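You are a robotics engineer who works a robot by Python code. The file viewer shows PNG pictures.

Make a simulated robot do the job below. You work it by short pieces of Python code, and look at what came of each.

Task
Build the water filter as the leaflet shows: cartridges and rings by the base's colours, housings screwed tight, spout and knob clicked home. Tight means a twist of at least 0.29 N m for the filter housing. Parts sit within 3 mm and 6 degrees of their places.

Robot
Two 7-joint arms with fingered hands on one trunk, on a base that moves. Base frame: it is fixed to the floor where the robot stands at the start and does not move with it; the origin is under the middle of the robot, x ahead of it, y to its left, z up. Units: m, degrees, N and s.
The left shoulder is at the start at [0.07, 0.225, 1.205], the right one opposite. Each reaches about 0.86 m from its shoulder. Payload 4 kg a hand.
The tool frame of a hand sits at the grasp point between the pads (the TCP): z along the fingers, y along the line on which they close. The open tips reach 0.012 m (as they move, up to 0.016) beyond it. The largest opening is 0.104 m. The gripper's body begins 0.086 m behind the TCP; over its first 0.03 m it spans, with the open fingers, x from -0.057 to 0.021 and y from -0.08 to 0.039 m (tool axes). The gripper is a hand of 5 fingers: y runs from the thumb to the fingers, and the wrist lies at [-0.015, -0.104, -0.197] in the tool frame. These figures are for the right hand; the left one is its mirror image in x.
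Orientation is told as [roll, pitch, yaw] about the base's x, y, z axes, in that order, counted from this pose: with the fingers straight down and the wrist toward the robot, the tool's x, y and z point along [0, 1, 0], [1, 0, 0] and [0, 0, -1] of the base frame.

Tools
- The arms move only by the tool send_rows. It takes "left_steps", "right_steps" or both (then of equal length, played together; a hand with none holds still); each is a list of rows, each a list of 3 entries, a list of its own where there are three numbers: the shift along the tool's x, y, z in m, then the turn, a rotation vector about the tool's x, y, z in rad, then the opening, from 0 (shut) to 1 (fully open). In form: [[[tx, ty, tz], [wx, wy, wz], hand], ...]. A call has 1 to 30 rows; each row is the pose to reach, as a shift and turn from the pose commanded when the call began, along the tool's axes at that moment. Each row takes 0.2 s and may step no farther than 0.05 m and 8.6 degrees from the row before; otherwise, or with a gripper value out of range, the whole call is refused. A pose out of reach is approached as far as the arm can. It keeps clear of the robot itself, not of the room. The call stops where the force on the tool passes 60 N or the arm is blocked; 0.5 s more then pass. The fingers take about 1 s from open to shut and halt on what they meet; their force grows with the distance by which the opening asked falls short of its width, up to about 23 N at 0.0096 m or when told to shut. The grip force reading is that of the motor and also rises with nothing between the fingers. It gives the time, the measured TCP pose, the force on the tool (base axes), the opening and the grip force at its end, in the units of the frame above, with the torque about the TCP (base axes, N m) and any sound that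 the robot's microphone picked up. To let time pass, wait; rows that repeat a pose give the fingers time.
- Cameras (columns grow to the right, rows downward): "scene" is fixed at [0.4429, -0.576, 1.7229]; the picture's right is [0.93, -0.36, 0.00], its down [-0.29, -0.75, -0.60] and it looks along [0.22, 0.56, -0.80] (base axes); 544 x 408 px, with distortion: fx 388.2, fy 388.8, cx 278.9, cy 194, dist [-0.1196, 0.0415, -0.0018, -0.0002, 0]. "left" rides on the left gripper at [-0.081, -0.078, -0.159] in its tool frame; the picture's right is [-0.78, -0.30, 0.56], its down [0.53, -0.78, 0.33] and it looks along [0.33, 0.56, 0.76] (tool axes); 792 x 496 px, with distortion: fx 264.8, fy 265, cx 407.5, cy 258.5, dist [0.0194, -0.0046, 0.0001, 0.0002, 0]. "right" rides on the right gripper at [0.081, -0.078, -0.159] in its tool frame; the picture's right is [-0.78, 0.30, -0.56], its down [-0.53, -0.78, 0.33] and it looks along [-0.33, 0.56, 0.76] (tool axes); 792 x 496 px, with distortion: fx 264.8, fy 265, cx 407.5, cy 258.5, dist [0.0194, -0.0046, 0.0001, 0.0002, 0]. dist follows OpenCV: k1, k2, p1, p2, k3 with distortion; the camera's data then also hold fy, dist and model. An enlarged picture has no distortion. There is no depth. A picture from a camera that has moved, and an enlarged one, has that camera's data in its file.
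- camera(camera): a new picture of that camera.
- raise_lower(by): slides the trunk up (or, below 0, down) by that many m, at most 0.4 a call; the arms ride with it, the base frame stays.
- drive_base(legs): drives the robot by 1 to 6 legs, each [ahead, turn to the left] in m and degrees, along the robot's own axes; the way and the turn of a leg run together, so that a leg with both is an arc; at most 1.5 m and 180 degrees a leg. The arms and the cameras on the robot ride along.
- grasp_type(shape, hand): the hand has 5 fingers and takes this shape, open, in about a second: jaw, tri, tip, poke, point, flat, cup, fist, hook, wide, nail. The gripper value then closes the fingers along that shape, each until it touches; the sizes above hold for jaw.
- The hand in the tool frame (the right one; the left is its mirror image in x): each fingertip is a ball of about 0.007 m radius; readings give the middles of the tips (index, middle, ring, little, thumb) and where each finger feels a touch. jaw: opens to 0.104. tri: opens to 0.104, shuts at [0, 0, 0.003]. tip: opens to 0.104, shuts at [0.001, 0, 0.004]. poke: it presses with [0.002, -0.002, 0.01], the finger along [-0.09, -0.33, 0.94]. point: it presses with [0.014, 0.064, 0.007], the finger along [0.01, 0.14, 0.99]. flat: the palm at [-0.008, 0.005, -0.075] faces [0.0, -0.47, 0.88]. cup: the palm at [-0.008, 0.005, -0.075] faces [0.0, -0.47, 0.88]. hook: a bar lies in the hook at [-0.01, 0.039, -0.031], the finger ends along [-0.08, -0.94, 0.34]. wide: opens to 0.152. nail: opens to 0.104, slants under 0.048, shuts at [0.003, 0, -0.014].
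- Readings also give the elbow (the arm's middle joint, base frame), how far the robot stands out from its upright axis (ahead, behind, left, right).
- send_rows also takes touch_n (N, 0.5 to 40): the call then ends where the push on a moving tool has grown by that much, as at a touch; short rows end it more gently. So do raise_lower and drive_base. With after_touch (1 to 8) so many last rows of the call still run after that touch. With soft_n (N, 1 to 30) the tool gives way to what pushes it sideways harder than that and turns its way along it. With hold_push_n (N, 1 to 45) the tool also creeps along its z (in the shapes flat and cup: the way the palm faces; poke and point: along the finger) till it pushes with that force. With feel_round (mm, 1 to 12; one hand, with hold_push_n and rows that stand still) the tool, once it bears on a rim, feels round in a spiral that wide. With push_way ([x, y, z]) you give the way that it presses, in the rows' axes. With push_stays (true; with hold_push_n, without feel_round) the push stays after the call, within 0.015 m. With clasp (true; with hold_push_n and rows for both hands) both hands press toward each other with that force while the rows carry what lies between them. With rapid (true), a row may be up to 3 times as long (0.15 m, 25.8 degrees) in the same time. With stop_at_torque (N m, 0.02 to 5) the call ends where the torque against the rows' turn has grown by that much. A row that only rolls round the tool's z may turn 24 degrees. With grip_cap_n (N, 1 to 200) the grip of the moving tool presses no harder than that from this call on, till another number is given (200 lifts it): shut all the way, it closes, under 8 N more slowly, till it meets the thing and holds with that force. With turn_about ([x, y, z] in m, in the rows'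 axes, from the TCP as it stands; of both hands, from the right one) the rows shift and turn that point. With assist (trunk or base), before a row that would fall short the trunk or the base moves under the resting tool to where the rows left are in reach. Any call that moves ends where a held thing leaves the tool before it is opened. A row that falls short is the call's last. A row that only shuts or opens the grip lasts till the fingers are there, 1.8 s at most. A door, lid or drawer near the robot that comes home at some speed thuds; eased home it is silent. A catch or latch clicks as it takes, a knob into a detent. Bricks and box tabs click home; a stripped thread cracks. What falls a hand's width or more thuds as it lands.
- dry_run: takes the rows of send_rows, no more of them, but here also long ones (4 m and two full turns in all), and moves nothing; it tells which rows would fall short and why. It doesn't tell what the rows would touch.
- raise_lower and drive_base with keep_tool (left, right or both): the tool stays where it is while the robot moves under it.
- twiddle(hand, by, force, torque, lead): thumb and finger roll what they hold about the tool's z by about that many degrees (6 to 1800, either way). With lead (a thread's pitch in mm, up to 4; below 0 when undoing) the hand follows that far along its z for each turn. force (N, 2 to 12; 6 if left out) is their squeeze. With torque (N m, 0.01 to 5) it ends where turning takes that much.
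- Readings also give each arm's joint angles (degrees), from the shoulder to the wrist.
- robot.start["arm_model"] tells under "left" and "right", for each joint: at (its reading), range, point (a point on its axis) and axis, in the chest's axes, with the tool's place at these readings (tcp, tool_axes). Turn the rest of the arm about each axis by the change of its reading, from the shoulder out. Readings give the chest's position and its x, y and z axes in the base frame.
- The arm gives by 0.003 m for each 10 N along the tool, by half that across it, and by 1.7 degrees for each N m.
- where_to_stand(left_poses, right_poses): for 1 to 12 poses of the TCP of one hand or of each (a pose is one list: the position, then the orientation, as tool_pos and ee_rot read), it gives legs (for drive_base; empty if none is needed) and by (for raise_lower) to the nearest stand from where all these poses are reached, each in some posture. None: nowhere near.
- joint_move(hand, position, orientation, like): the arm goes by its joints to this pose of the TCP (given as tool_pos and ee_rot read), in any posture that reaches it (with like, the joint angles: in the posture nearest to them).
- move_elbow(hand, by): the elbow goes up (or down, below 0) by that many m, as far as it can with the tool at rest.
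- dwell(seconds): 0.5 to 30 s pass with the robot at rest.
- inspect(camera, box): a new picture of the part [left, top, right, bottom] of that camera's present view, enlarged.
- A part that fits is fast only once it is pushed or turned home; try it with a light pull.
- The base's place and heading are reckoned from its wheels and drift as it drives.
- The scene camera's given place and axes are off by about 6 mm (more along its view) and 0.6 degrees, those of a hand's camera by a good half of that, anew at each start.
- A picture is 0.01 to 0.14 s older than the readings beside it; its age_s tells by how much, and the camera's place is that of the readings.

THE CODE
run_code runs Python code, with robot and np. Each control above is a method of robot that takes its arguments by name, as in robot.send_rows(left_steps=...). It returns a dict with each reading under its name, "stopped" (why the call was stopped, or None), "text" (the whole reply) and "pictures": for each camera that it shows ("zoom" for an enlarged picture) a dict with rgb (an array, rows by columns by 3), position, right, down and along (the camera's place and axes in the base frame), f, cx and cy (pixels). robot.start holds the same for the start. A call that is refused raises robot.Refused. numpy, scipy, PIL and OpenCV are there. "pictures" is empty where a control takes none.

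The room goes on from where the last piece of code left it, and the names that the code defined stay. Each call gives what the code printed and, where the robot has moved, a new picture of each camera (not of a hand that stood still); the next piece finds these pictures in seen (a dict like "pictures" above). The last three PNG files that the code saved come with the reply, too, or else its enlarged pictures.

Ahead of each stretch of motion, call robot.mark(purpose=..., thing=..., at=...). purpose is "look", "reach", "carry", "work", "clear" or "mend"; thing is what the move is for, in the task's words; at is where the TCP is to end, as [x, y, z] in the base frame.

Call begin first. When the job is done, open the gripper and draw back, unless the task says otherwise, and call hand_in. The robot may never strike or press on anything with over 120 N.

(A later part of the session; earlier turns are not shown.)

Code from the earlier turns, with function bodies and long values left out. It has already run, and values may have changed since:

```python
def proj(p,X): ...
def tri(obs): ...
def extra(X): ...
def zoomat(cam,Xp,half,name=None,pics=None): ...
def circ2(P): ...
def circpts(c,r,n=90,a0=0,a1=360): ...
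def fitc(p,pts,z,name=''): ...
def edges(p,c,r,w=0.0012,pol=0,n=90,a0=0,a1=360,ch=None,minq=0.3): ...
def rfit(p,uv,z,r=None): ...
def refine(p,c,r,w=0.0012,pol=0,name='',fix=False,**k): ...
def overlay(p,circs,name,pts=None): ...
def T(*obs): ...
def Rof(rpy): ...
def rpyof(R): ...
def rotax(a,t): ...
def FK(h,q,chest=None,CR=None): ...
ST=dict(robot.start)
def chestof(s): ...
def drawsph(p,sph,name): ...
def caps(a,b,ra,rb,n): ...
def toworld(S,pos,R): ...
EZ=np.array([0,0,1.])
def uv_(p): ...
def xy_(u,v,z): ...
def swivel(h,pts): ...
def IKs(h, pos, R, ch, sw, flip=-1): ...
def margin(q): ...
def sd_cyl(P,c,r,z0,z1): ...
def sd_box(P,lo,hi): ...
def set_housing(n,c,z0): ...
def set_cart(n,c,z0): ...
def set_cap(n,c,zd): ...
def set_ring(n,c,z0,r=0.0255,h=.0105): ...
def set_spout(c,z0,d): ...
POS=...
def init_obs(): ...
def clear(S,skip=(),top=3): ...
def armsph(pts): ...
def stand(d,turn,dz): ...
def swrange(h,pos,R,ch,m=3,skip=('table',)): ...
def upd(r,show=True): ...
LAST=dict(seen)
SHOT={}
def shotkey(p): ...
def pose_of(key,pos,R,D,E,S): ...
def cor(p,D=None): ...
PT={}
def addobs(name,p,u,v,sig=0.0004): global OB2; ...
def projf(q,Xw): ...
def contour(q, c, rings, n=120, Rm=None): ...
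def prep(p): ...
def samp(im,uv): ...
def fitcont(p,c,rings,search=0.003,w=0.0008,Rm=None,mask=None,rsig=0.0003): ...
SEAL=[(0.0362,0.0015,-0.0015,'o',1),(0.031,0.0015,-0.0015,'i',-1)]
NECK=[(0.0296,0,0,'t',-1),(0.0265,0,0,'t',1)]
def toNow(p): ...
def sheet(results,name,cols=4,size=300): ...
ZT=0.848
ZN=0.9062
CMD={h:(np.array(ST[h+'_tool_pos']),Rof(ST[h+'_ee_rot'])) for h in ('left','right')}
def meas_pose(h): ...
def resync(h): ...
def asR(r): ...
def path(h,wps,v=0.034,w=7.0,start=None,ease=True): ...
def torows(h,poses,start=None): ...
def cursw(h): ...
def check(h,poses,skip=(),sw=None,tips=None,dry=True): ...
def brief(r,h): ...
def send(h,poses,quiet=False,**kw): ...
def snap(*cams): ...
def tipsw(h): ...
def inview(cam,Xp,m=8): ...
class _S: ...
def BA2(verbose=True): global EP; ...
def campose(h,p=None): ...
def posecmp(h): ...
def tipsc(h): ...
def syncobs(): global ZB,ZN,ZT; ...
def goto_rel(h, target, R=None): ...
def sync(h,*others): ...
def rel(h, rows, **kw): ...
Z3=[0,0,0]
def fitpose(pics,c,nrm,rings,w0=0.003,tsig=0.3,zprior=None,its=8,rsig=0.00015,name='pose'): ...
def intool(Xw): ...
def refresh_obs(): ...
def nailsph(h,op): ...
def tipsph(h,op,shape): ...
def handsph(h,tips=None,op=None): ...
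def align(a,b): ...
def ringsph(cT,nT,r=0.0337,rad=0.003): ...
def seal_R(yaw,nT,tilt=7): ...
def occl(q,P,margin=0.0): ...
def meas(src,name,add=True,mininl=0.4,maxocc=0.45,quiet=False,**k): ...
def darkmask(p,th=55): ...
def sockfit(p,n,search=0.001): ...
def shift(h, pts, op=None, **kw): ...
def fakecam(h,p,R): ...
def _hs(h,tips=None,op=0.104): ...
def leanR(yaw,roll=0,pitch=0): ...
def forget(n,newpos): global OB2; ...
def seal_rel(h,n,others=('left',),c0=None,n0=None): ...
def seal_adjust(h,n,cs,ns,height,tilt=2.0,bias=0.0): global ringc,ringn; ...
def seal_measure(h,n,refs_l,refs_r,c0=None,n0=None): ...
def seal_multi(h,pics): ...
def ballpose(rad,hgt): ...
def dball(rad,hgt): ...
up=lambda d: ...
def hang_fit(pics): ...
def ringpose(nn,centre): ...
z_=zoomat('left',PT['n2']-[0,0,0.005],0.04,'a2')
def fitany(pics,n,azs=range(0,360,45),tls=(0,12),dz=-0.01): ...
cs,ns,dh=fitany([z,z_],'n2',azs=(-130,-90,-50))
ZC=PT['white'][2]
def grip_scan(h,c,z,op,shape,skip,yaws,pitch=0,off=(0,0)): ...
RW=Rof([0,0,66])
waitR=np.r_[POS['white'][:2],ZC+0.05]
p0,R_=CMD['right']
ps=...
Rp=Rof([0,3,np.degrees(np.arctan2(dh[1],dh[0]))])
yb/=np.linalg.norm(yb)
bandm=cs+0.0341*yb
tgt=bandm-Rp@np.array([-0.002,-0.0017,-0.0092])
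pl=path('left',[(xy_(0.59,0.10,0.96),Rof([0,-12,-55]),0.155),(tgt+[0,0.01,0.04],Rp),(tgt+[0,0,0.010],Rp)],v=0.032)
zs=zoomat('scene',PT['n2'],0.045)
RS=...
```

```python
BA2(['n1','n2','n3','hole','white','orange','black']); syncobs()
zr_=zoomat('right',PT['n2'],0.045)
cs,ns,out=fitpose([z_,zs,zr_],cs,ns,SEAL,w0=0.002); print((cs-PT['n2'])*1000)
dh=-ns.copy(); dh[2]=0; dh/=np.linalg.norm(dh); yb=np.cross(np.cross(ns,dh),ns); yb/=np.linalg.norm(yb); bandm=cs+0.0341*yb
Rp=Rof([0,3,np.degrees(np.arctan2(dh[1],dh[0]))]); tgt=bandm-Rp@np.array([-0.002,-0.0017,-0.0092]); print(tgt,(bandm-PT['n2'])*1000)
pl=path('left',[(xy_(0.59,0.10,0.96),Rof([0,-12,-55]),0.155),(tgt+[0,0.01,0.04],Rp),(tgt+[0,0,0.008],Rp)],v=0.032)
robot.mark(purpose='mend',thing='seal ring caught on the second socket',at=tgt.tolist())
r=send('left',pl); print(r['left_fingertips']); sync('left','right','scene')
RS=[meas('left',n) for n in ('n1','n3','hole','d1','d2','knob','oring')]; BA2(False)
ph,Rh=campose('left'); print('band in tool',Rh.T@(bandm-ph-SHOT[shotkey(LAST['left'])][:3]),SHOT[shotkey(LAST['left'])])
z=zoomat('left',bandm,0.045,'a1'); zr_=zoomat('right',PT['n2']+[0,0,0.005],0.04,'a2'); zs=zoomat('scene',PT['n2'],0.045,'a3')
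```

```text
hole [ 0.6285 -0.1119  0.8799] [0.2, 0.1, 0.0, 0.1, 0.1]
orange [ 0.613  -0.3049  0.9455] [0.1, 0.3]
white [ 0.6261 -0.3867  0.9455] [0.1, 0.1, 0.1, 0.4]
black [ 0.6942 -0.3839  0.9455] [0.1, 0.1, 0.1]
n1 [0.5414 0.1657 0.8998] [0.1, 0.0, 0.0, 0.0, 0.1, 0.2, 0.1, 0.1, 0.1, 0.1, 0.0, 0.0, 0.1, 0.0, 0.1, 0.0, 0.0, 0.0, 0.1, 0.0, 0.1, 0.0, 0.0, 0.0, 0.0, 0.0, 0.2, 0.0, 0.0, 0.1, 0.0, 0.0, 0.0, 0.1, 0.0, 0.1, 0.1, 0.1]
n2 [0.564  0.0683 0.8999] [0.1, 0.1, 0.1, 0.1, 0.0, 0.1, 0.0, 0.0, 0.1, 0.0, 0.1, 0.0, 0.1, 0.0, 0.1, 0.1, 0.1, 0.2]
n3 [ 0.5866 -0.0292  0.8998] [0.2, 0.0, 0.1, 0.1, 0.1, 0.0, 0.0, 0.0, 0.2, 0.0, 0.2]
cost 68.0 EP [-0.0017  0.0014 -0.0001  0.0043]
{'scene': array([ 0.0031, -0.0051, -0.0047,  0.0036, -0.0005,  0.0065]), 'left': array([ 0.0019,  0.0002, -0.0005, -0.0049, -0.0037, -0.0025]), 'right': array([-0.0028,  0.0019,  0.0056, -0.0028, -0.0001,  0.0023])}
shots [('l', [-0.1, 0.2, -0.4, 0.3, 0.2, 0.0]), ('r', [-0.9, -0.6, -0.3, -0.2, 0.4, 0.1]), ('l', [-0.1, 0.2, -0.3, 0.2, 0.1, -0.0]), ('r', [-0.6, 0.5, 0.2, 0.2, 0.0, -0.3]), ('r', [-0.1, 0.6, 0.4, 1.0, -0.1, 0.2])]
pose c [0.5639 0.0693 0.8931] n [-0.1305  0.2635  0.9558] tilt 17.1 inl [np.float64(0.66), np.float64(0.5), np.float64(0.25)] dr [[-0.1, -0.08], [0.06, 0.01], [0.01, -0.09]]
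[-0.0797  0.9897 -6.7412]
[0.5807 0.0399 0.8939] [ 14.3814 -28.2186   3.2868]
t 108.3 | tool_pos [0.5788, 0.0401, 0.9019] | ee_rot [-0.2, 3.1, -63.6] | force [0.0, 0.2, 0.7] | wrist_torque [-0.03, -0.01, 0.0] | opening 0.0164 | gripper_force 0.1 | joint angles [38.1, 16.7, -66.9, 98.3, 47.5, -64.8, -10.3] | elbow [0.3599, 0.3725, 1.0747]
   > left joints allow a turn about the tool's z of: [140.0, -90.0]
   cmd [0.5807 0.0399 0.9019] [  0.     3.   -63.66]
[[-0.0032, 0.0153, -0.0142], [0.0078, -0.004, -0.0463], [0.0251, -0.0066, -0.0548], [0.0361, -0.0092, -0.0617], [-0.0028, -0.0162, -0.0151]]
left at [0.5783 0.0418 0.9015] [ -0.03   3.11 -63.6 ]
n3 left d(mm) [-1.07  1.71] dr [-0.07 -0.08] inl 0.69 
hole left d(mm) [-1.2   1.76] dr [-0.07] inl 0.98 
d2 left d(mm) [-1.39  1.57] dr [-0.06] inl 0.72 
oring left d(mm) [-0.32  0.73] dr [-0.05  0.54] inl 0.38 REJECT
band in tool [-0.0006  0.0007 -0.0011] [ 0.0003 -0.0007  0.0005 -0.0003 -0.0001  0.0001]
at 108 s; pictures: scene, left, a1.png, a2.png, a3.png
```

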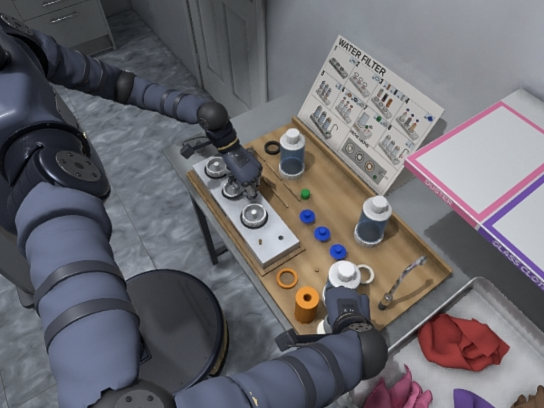

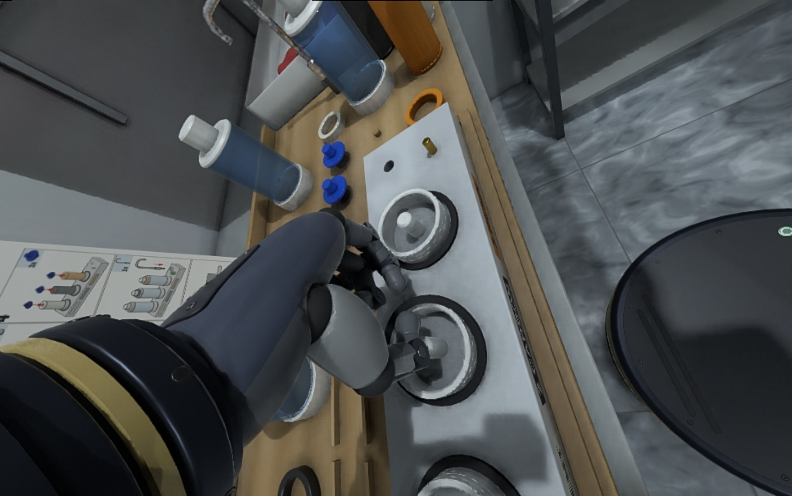

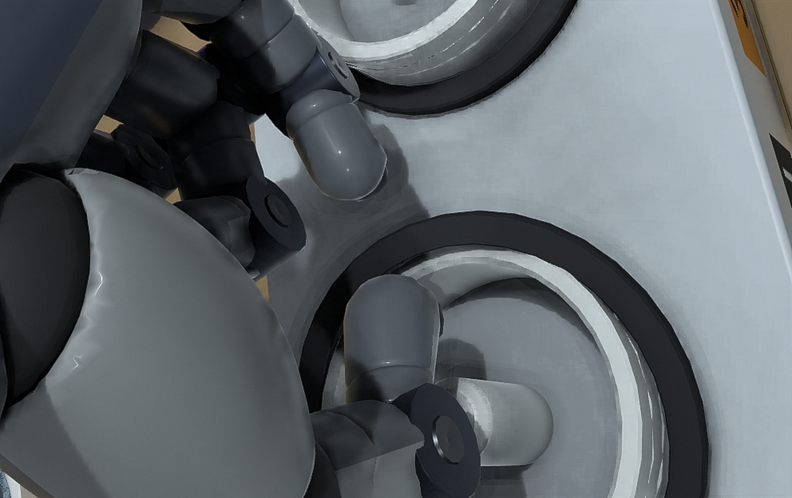

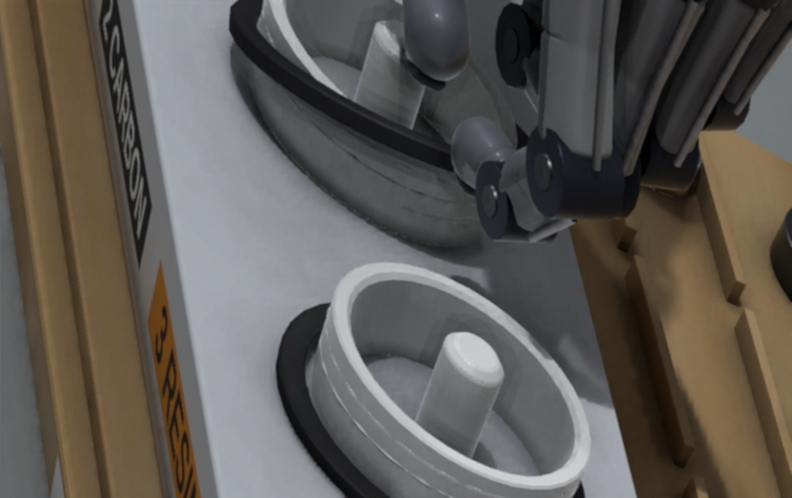

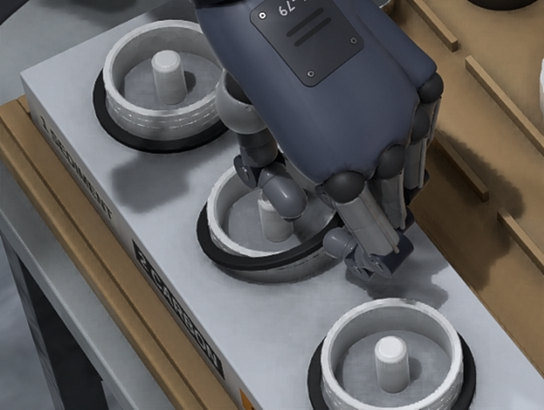

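```python
r=rel('left',[[[0.0012,0.002,0.005],Z3,0.155],[[0.0014,0.0024,0.0083],Z3,0.155]],touch_n=3)
RS=[meas('left',n) for n in ('n3','hole','d2')]; BA2(False)
ph,Rh=campose('left'); bt=Rh.T@(bandm-ph-SHOT[shotkey(LAST['left'])][:3]); print('band in tool',bt)
if bt[2]<-0.0078:
    r=rel('left',[[Z3,Z3,0.0]],grip_cap_n=5); print(r['left_fingertips'])
    snap('right','scene'); RS=[meas('left',n) for n in ('n3','hole','d2')]+[meas('right',n) for n in ('n3','hole','oring')]; BA2(False)
    z=zoomat('left',PT['n2'],0.055,'a1'); zr_=zoomat('right',PT['n2']+[0,0,0.005],0.04,'a2'); zs=zoomat('scene',PT['n2'],0.045,'a3')
    cs,ns,out=fitpose([z,zs],cs,ns,SEAL,w0=0.003); print((cs-PT['n2'])*1000)
```

```text
STOPPED: stopped in row 2 (left hand): the force on the tool changed by as much as was asked; the commanded pose now lies on the row's line, as far along as the tool got
t 109.6 | tool_pos [0.581, 0.0386, 0.8946] | ee_rot [-0.2, 3.1, -63.6] | force [-0.2, -0.1, 0.9] | wrist_torque [-0.02, -0.01, -0.03] | opening 0.0164 | gripper_force 0.1 | joint angles [37.8, 16.3, -67.2, 97.0, 47.2, -63.9, -10.9] | elbow [0.3574, 0.374, 1.0728]
   > left_touch: [-, -, -, -, [-0.0009, -0.028, -0.0101]]
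   > left joints allow a turn about the tool's z of: [130.0, -90.0]
   > stopped in row 2 (left hand): the force on the tool changed by as much as was asked; the commanded pose now lies on the row's line, as far along as the tool got
left at [0.5809 0.039  0.8945] [  0.02   3.12 -63.6 ]
n3 left d(mm) [0.27 0.55] dr [-0.14 -0.13] inl 0.62 
hole left d(mm) [0.01 0.93] dr [-0.09] inl 0.98 
d2 left d(mm) [-0.39  0.88] dr [-0.11] inl 0.71 
band in tool [-0.0013 -0.0026 -0.0082]
t 110.9 | tool_pos [0.5809, 0.0385, 0.8945] | ee_rot [0.0, 3.0, -63.5] | force [0.4, -2.5, 0.0] | wrist_torque [-0.01, -0.03, 0.05] | opening 0.0008 | gripper_force 5.2 | joint angles [37.7, 16.4, -67.1, 97.1, 47.2, -63.8, -10.9] | elbow [0.3574, 0.374, 1.0728]
   > left_mean force: [0.28, -0.85, 0.56]
   > left_touch: [[-0.0027, 0.0017, -0.0068], -, -, -, [0.0007, -0.0041, -0.0085]]
   > right_mean force: [0.12, -0.02, -0.07]
   > left joints allow a turn about the tool's z of: [130.0, -90.0]
left at [0.5808 0.0389 0.8944] [  0.     3.07 -63.58]
[[-0.0044, 0.0071, -0.0126], [0.0079, -0.0038, -0.0494], [0.0249, -0.0074, -0.0569], [0.0365, -0.0079, -0.0626], [-0.0025, -0.0088, -0.0156]]
n3 left d(mm) [0.2  0.37] dr [-0.17 -0.14] inl 0.65 
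hole left d(mm) [-0.01  0.7 ] dr [-0.11] inl 0.99 
d2 left d(mm) [-0.38  0.72] dr [-0.12] inl 0.72 
n3 right d(mm) [ 1.79 -1.5 ] dr [-0.2  -0.22] inl 0.68 
hole right d(mm) [ 1.78 -0.76] dr [-0.1] inl 1.00 
oring right d(mm) [ 2.09 -0.84] dr [ 0.21 -0.33] inl 0.55 
pose c [0.5647 0.0692 0.894 ] n [-0.0926  0.2763  0.9566] tilt 16.9 inl [np.float64(0.53), np.float64(0.38)] dr [[-0.15, -0.06], [0.03, 0.03]]
[ 0.2676  0.4267 -6.0148]
at 111 s; pictures: scene, left, a1.png, a2.png, a3.png
```

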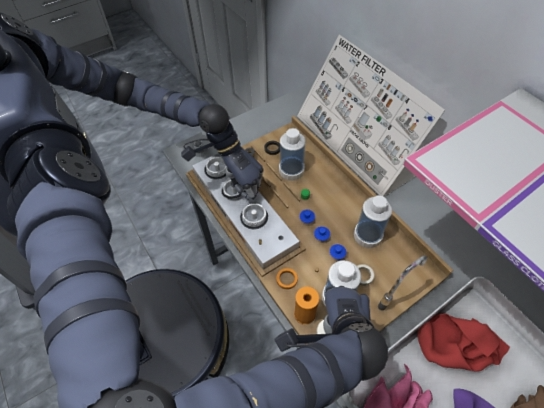

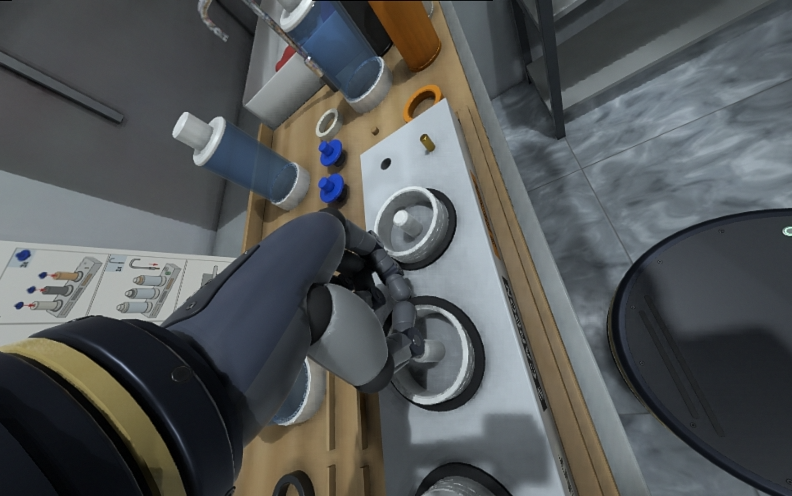

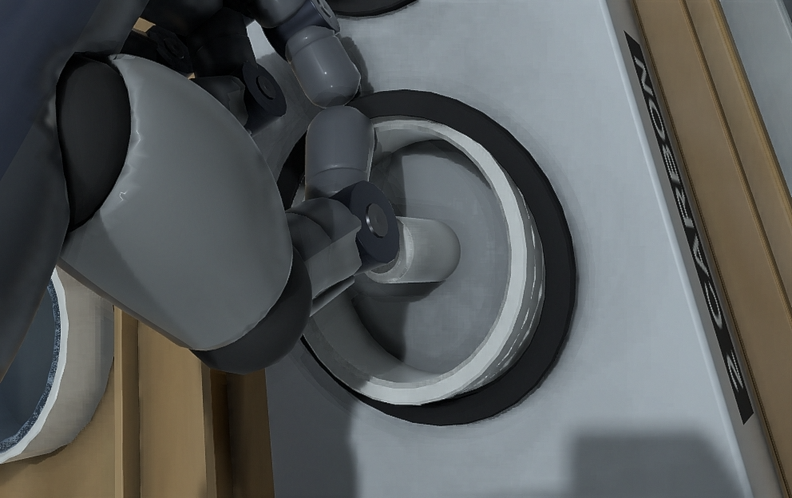

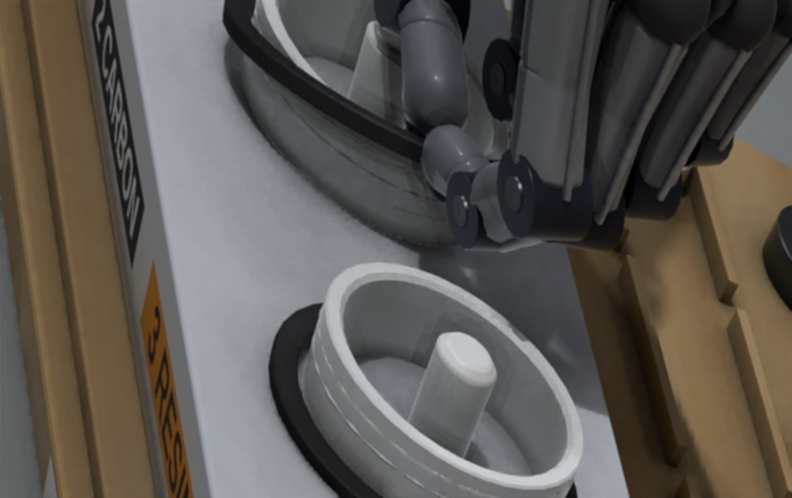

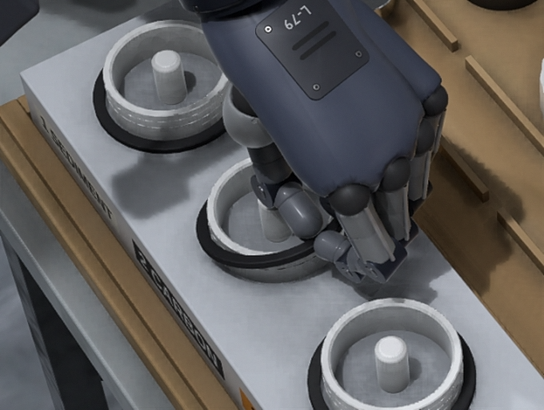

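```python
ph,Rh=campose('left'); s=SHOT[shotkey(z)]; pht=ph+s[:3]
ringc=Rh.T@(cs-pht); ringn=Rh.T@ns; ydir=Rh[:,1].copy(); ydir[2]=0; ydir/=np.linalg.norm(ydir)
ps=[]; t0=np.degrees(np.arccos(ns[2])); hb0=cs[2]+0.0341*np.sin(np.radians(t0)); n6=-np.sin(np.radians(6))*ydir+np.cos(np.radians(6))*EZ
for f,dz in ((0.3,0.0005),(0.65,0.0005),(1.0,0.0),(1.0,-0.0016)):
    nn=ns*(1-f)+f*n6; nn/=np.linalg.norm(nn); t=np.arccos(nn[2])
    cc_=PT['n2']+(cs-PT['n2'])*(1-f)+0.0005*f*ydir; cc_[2]=hb0+dz-0.0341*np.sin(t)
    ps.append(ringpose(nn,cc_)+(0.0,)); print((ps[-1][0]-ph)*1000,rpyof(ps[-1][1]),(cc_-PT['n2'])*1000)
CMD['left']=(ph,Rh)
r=send('left',ps); sync('left','right','scene')
RS=[meas('left',n) for n in ('n3','hole','d2')]+[meas('right',n) for n in ('n3','hole','oring')]; BA2(False)
z=zoomat('left',PT['n2'],0.055,'a1'); zr_=zoomat('right',PT['n2']+[0,0,0.005],0.04,'a2'); zs=zoomat('scene',PT['n2'],0.045,'a3')
ph,Rh=campose('left'); Yw=Rof([0,0,rpyof(Rh)[2]])
res=fitcont(z,PT['n2'],NECK,search=0.0015); print((res['c']-PT['n2'])*1000,res['inl'])
c1,n1_,out=fitpose([z],ph+Rh@ringc,Rh@ringn,SEAL,w0=0.003); print('own rel',Yw.T@(c1-res['c'])*1000,Yw.T@n1_)
cs,ns,out=fitpose([z,zs,zr_],c1,n1_,SEAL,w0=0.002); print('joint rel',Yw.T@(cs-PT['n2'])*1000,Yw.T@ns)
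```

```text
[ 0.0204 -0.2252  0.4622] [  0.6939   6.3007 -63.4521] [ 0.2541  0.1644 -3.6254]
[ 0.009  -0.3509  0.4522] [  1.5218  10.0829 -63.2495] [ 0.2383 -0.1417 -1.3835]
[-0.0403 -0.3314 -0.0323] [  2.3718  13.8471 -62.989 ] [ 0.2225 -0.4478  0.3584]
[-0.0403 -0.3314 -1.6323] [  2.3718  13.8471 -62.989 ] [ 0.2225 -0.4478 -1.2416]
t 112.1 | tool_pos [0.5813, 0.0398, 0.8919] | ee_rot [2.4, 13.8, -63.0] | force [0.4, -3.5, 1.0] | wrist_torque [0.0, 0.01, 0.07] | opening 0.0 | gripper_force 4.9 | joint angles [42.0, 10.8, -70.8, 93.4, 43.3, -74.2, -6.3] | elbow [0.3873, 0.347, 1.0839]
   > left_touch: [[-0.0042, 0.0011, -0.0067], -, -, -, [0.001, -0.0038, -0.0069]]
   > left joints allow a turn about the tool's z of: [90.0, -90.0]
   cmd [0.5808 0.0385 0.8928] [  2.37  13.85 -62.99]
left at [0.5819 0.0389 0.893 ] [  2.48  13.66 -63.07]
n3 left d(mm) [ 0.58 -0.56] dr [ 0.21 -0.1 ] inl 0.68 
hole left d(mm) [ 0.41 -0.56] dr [-0.07] inl 1.00 
d2 left d(mm) [ 0.71 -0.8 ] dr [-0.04] inl 0.76 
n3 right d(mm) [ 1.18 -0.8 ] dr [-0.11 -0.2 ] inl 0.66 
hole right d(mm) [ 1.17 -0.41] dr [-0.11] inl 1.00 
oring right d(mm) [ 1.38 -0.5 ] dr [ 0.19 -0.29] inl 0.56 
[ 0.6543 -0.203   0.    ] 0.29583333333333334
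pose c [0.5651 0.0701 0.9002] n [0.0777 0.0656 0.9948] tilt 5.8 inl [np.float64(0.68)] dr [[-0.03, 0.03]]
own rel [ 0.5242 -1.3871 -0.1628] [ 0.099  -0.0233 -0.9948]
pose c [0.5646 0.0699 0.9012] n [0.087  0.0643 0.9941] tilt 6.2 inl [np.float64(0.67), np.float64(0.51), np.float64(0.2)] dr [[-0.18, -0.08], [-0.1, 0.03], [-0.01, 0.11]]
joint rel [ 0.4844 -0.9604 -1.1314] [ 0.1067 -0.0179 -0.9941]
at 112 s; pictures: scene, left, a1.png, a2.png, a3.png
```

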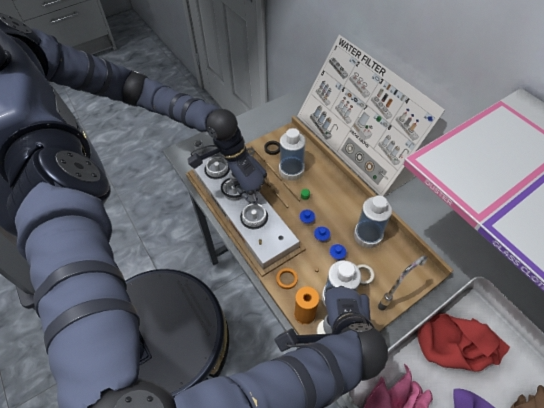

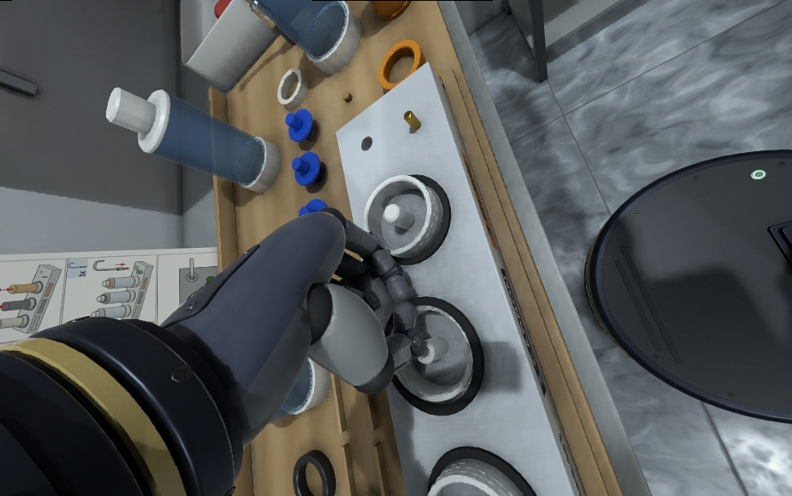

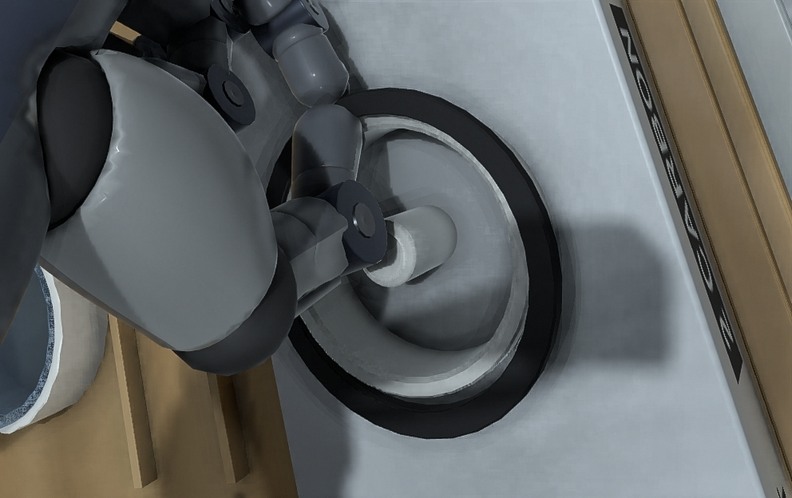

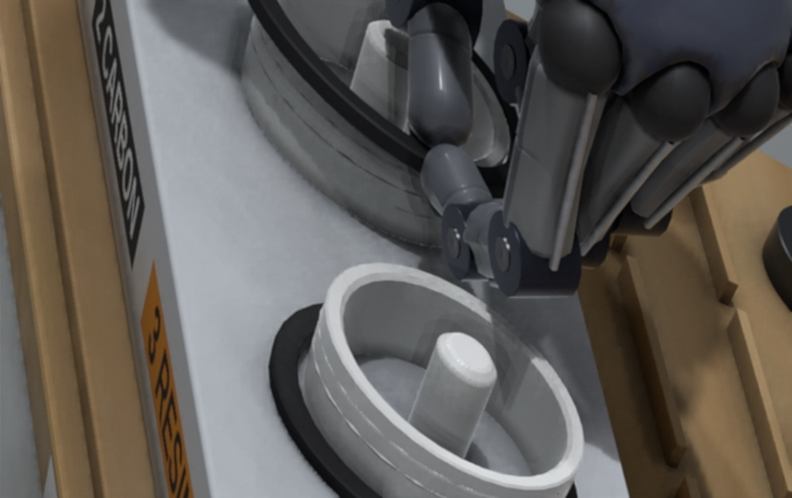

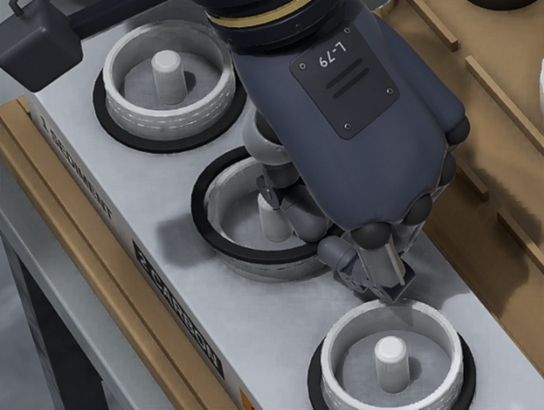

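```python
cs=(cs+c1-(res['c']-PT['n2']))/2
s=SHOT[shotkey(z)]; ringc=Rh.T@(cs-ph-s[:3]); ringn=Rh.T@ns
ydir=Yw[:,1]; n6=-np.sin(np.radians(5.5))*ydir+np.cos(np.radians(5.5))*EZ
yb=ydir-ns*(ydir@ns); hb0=(cs+0.0341*yb/np.linalg.norm(yb))[2]; print('held band above rim',(hb0-ZN)*1000)
ps=[]
for f in (0.5,1.0):
    nn=ns*(1-f)+f*n6; nn/=np.linalg.norm(nn); yb=ydir-nn*(ydir@nn); yb/=np.linalg.norm(yb)
    cc_=PT['n2']+(cs-PT['n2'])*(1-f)+0.0005*f*ydir; cc_[2]=hb0+0.0003*f-0.0341*yb[2]
    ps.append(ringpose(nn,cc_)+(0.0,)); print((ps[-1][0]-ph)*1000,rpyof(ps[-1][1]),(cc_-PT['n2'])*1000)
CMD['left']=(ph,Rh)
r=send('left',ps); sync('left','right','scene')
def look_left():
    global z,zr_,zs,ph,Rh,Yw,cs,ns
    RS=[meas('left',n) for n in ('n3','hole','d2')]+[meas('right',n) for n in ('n3','hole','oring')]; BA2(False)
    z=zoomat('left',PT['n2'],0.055,'a1'); zr_=zoomat('right',PT['n2']+[0,0,0.005],0.04,'a2'); zs=zoomat('scene',PT['n2'],0.045,'a3')
    ph,Rh=campose('left'); Yw=Rof([0,0,rpyof(Rh)[2]])
    res=fitcont(z,PT['n2'],NECK,search=0.0015); print((res['c']-PT['n2'])*1000,res['inl'])
    c1,n1_,out=fitpose([z],ph+Rh@ringc,Rh@ringn,SEAL,w0=0.003); print('own rel',Yw.T@(c1-res['c'])*1000,Yw.T@n1_)
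    cs,ns,out=fitpose([z,zs,zr_],c1,n1_,SEAL,w0=0.002); print('joint rel',Yw.T@(cs-PT['n2'])*1000,Yw.T@ns)
look_left()
```

```text
held band above rim 1.4548007545064356
[ 0.7765 -0.8457  0.2772] [  5.5864  11.4118 -62.097 ] [ 0.0722  0.4145 -0.5366]
[ 1.4566 -1.6729  0.598 ] [  8.6308   9.1127 -61.2605] [ 0.2265 -0.4458 -1.714 ]
t 112.9 | tool_pos [0.5832, 0.0385, 0.8933] | ee_rot [8.3, 9.3, -61.4] | force [0.0, 1.4, -0.6] | wrist_torque [-0.02, 0.03, -0.04] | opening 0.0 | gripper_force 3.1 | joint angles [39.7, 13.1, -71.9, 98.3, 35.4, -69.9, -3.8] | elbow [0.3716, 0.3571, 1.0774]
   > left_touch: [[-0.0021, 0.0, -0.0082], -, -, -, [-0.0028, -0.0054, -0.008]]
   > left joints allow a turn about the tool's z of: [110.0, -80.0]
   cmd [0.5833 0.0372 0.8936] [  8.63   9.11 -61.26]
left at [0.5845 0.0388 0.8927] [  8.51   9.09 -61.44]
n3 left d(mm) [0.11 1.54] dr [-0.09 -0.15] inl 0.64 
hole left d(mm) [-0.    1.72] dr [-0.11] inl 1.00 
d2 left d(mm) [-0.07  1.56] dr [-0.15] inl 0.62 
n3 right d(mm) [ 0.92 -0.78] dr [-0.08 -0.22] inl 0.63 
hole right d(mm) [ 0.87 -0.48] dr [-0.09] inl 1.00 
oring right d(mm) [ 1.05 -0.4 ] dr [ 0.16 -0.29] inl 0.56 
[1.5595 0.0244 0.    ] 0.17916666666666667
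pose c [0.5679 0.0695 0.9007] n [0.0552 0.0306 0.998 ] tilt 3.6 inl [np.float64(0.73)] dr [[-0.02, 0.01]]
own rel [ 1.6342  0.336  -0.6111] [ 0.0631 -0.0005 -0.998 ]
pose c [0.5672 0.0693 0.9017] n [0.0603 0.0316 0.9977] tilt 3.9 inl [np.float64(0.73), np.float64(0.41), np.float64(0.16)] dr [[-0.19, -0.13], [-0.07, 0.0], [0.01, 0.13]]
joint rel [ 2.3101  0.9162 -1.5988] [ 0.0681  0.0011 -0.9977]
at 113 s; pictures: scene, left, a1.png, a2.png, a3.png
```

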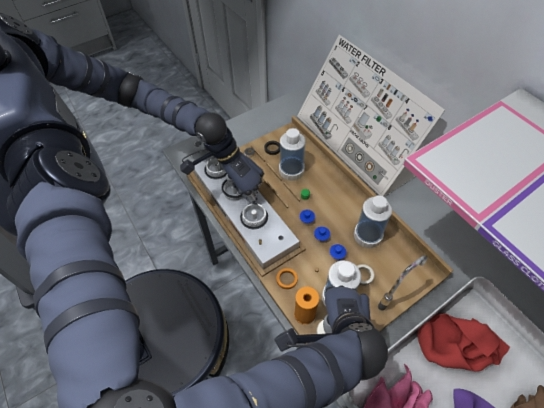

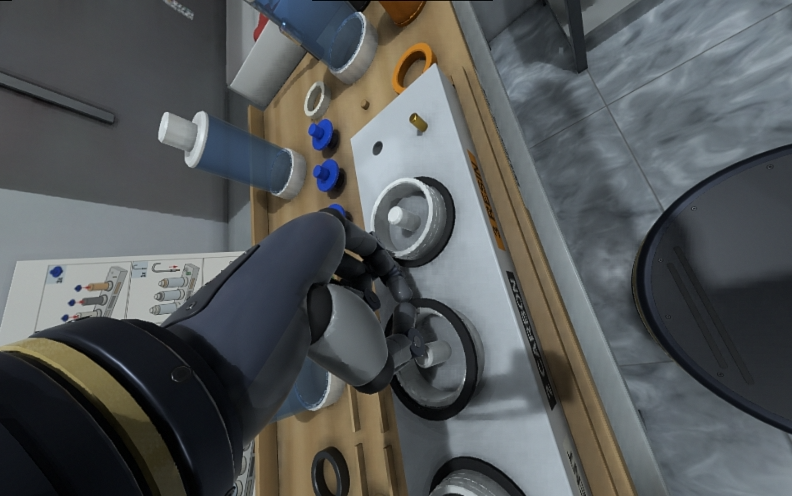

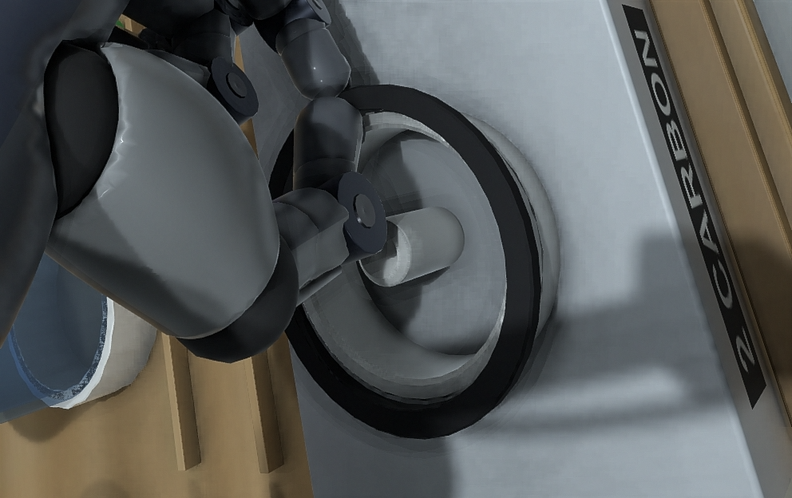

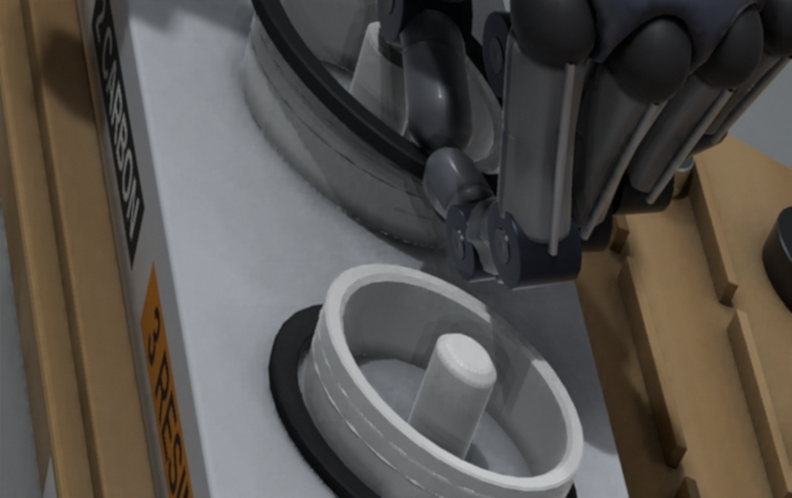

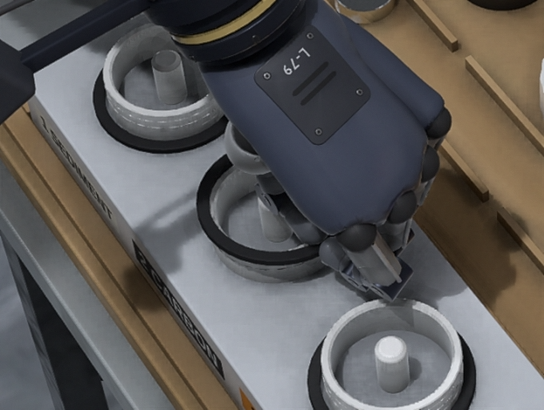

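```python
d=-0.0025*Yw[:,0]-0.0003*Yw[:,1]
s=SHOT[shotkey(z)]; ringc=Rh.T@(cs-ph-s[:3]); ringn=Rh.T@ns
r=shift('left',[d*0.5,d]); snap('right','scene'); look_left()
```

```text
t 113.6 | tool_pos [0.5821, 0.0372, 0.8936] | ee_rot [8.2, 9.3, -61.4] | force [0.7, 0.2, 0.1] | wrist_torque [-0.02, -0.03, -0.04] | opening 0.0 | gripper_force 3.3 | joint angles [39.5, 13.2, -72.0, 98.8, 35.1, -70.1, -3.5] | elbow [0.3694, 0.3564, 1.0736]
   > left_touch: [[-0.0028, -0.0001, -0.0075], -, -, -, [-0.0021, -0.0053, -0.0078]]
   > left joints allow a turn about the tool's z of: [110.0, -80.0]
left at [0.5811 0.0375 0.8934] [  8.42   9.19 -61.39]
n3 left d(mm) [0.14 0.17] dr [-0.04 -0.03] inl 0.61 
hole left d(mm) [0.08 0.23] dr [-0.11] inl 1.00 
d2 left d(mm) [-0.03  0.36] dr [-0.12] inl 0.67 
n3 right d(mm) [ 0.59 -0.48] dr [-0.05 -0.19] inl 0.64 
hole right d(mm) [ 0.64 -0.19] dr [-0.1] inl 1.00 
oring right d(mm) [ 0.85 -0.26] dr [ 0.23 -0.32] inl 0.54 
[ 0.607 -0.098  0.   ] 0.4583333333333333
pose c [0.5641 0.0689 0.8998] n [0.0385 0.0637 0.9972] tilt 4.3 inl [np.float64(0.62)] dr [[-0.0, -0.0]]
own rel [-1.1734 -0.6458  0.3008] [ 0.0643 -0.0375 -0.9972]
pose c [0.564  0.0689 0.9   ] n [0.0391 0.0639 0.9972] tilt 4.3 inl [np.float64(0.63), np.float64(0.4), np.float64(0.17)] dr [[-0.03, -0.02], [-0.08, -0.03], [0.03, 0.05]]
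joint rel [-0.7852 -0.3114  0.1538] [ 0.0649 -0.0374 -0.9972]
at 114 s; pictures: scene, a1.png, a2.png, a3.png
```

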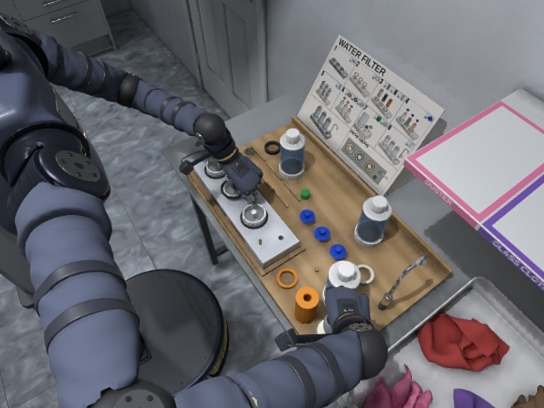

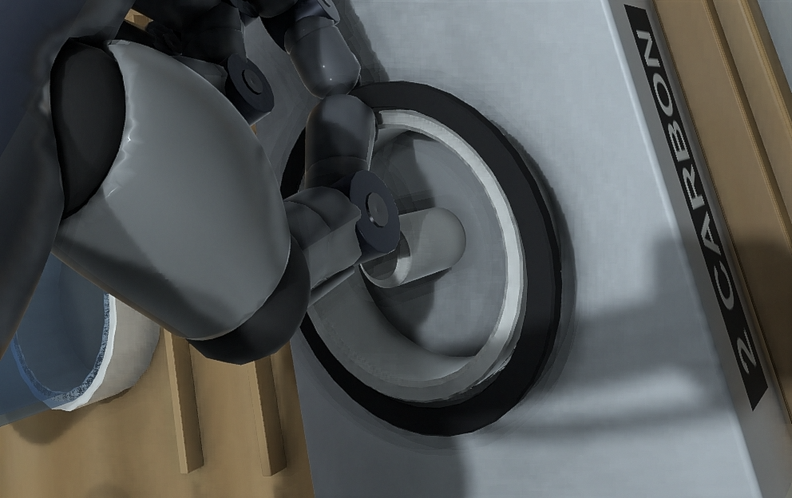

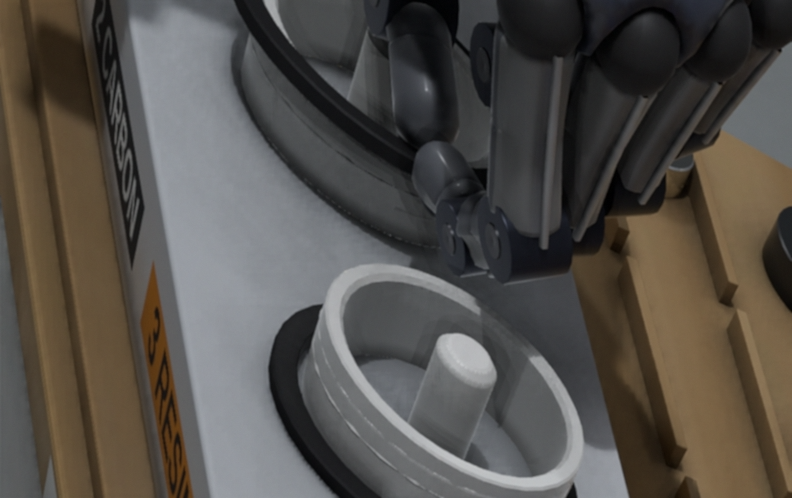

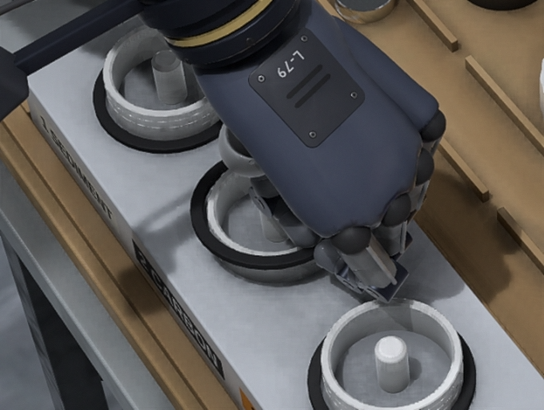

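```python
d=(CMD['left'][1].T@(0.0006*Yw[:,1])).tolist()
r=rel('left',[[d,Z3,0.0],[d,Z3,0.14]],grip_cap_n=200); snap('right','scene')
z=zoomat('left',PT['n2']-[0,0,0.008],0.055,'a1'); zr_=zoomat('right',PT['n2']-[0,0,0.005],0.04,'a2'); zs=zoomat('scene',PT['n2'],0.045,'a3')
```

```text
t 115.0 | tool_pos [0.5821, 0.0373, 0.8936] | ee_rot [8.2, 9.3, -61.4] | force [-0.1, -0.2, -1.0] | wrist_torque [0.01, 0.01, -0.02] | opening 0.0142 | gripper_force 0.0 | joint angles [39.5, 13.2, -72.0, 98.8, 35.1, -70.1, -3.5] | elbow [0.3694, 0.3564, 1.0736]
   > left joints allow a turn about the tool's z of: [110.0, -80.0]
left at [0.5811 0.0376 0.8934] [  8.42   9.2  -61.4 ]
at 115 s; pictures: scene, left, a1.png, a2.png, a3.png
```

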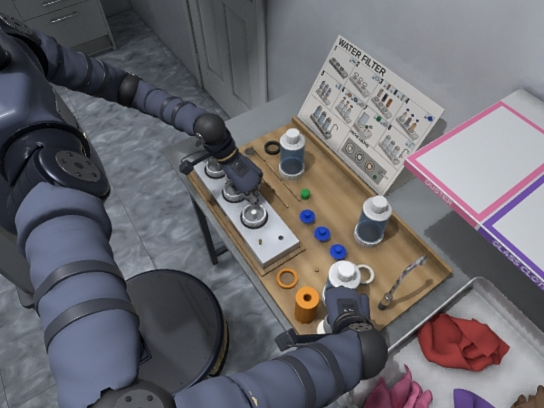

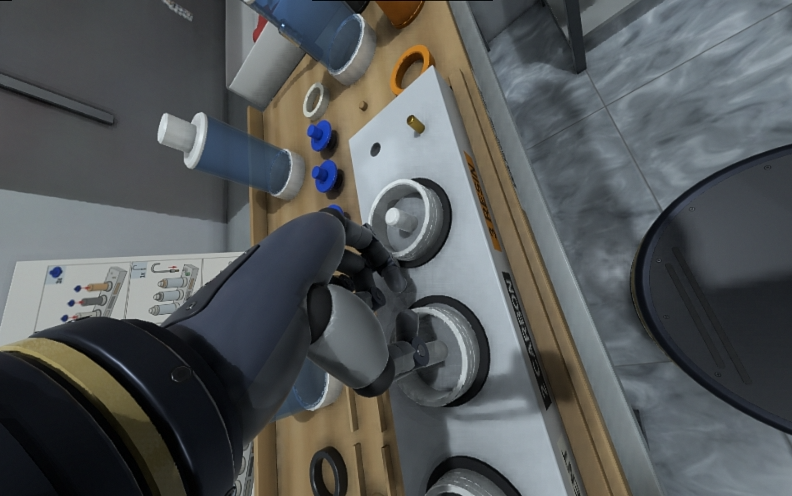

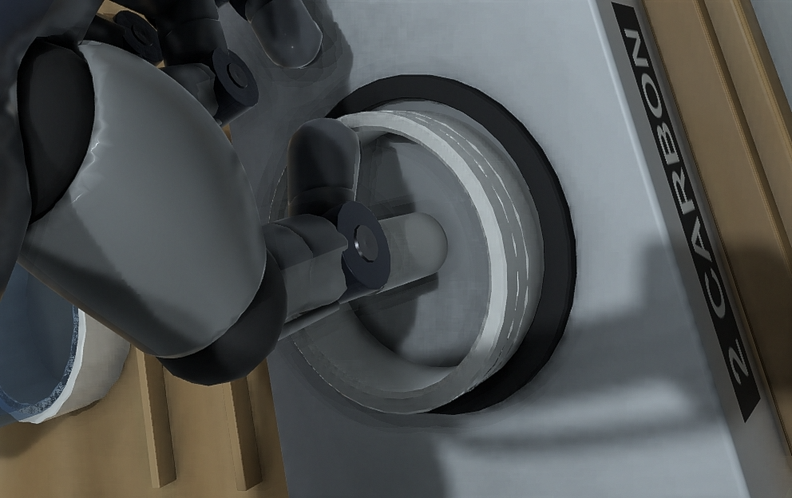

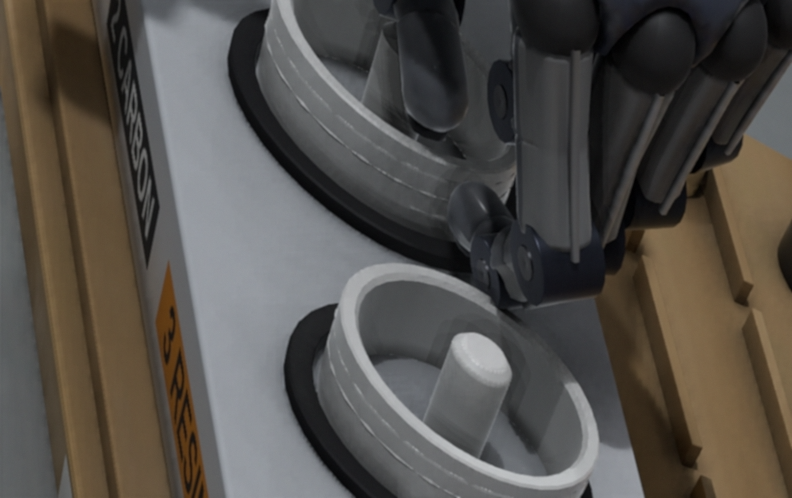

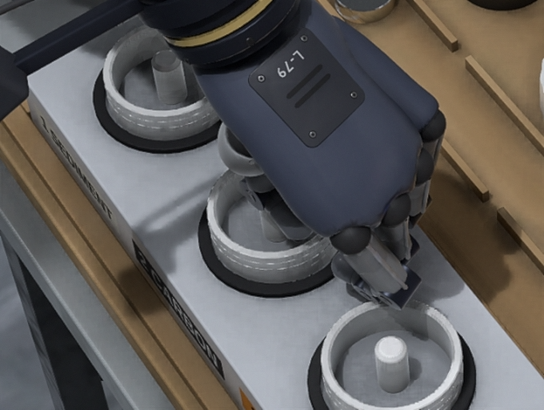

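```python
T_=[PT['n1'],PT['n2'],PT['n3'],PT['hole'],PT['n1']+[0,0,.15],PT['n3']+[0,0,.15]]
for (u,v,zz,yaw,pit) in ((0.53,0.22,0.95,-30,32),(0.52,0.21,0.95,-35,35),(0.52,0.23,0.96,-30,35),(0.50,0.22,0.96,-35,30)):
    p=xy_(u,v,zz);R=Rof([0,-pit,yaw]);q=fakecam('left',p,R)
    print((u,v,zz,yaw,pit),uv_(q['position']),proj(q,np.array(T_)).round(0).tolist(),[s for s,_ in swrange('left',p,R,chestof(ST))])
PARKL=(xy_(0.52,0.23,0.96),Rof([0,-33,-35]))
p0,R_=CMD['left']
pl=path('left',[(p0+[0,0,0.022],R_),(p0+[-0.03,0.10,0.055],Rof([3,-4,-52])),PARKL],v=0.034)
check('left',pl)
```

```text
(0.53, 0.22, 0.95, -30, 32) [0.3642 0.2636 1.0434] [[515.0, 207.0], [551.0, 155.0], [581.0, 113.0], [592.0, 101.0], [438.0, 85.0], [531.0, 2.0]] [0, 10, 20, 30, 40, 50, 60, 70, 80, 90, 120]
(0.52, 0.21, 0.95, -35, 35) [0.3555 0.2713 1.0354] [[496.0, 224.0], [528.0, 178.0], [553.0, 142.0], [563.0, 132.0], [420.0, 114.0], [502.0, 47.0]] [0, 10, 20, 30, 40, 50, 60, 70, 80, 90, 110]
(0.52, 0.23, 0.96, -30, 35) [0.3508 0.2767 1.0454] [[520.0, 215.0], [555.0, 168.0], [584.0, 129.0], [596.0, 117.0], [448.0, 103.0], [536.0, 27.0]] [0, 10, 20, 30, 40, 50, 60, 70, 80, 90, 110]
(0.5, 0.22, 0.96, -35, 30) [0.3409 0.2753 1.0586] [[484.0, 218.0], [513.0, 172.0], [536.0, 134.0], [546.0, 122.0], [412.0, 116.0], [488.0, 41.0]] [0, 10, 20, 30, 40, 50, 60, 70, 80, 90, 100]
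13 rows; clearance: [('hand', 's3', 0.0076, 0, 21), ('hand', 's2', 0.0104, 0, 29), ('hand', 'base', 0.0254, 0, 19), ('hand', 's1', 0.0503, 4, 29), ('hand', 'cup', 0.093, 9, 30), ('hand', 'table', 0.1063, 12, 32)]
end q [-31.  25.  21. 120.  94. -57. -70.]
dry: every row is in reach
left fingertips at the last pose, as now bent (base frame): [[0.457, 0.334, 0.979], [0.435, 0.364, 0.998], [0.438, 0.382, 1.004], [0.442, 0.394, 1.009], [0.436, 0.349, 0.964]]
at 115 s; pictures: scene
```

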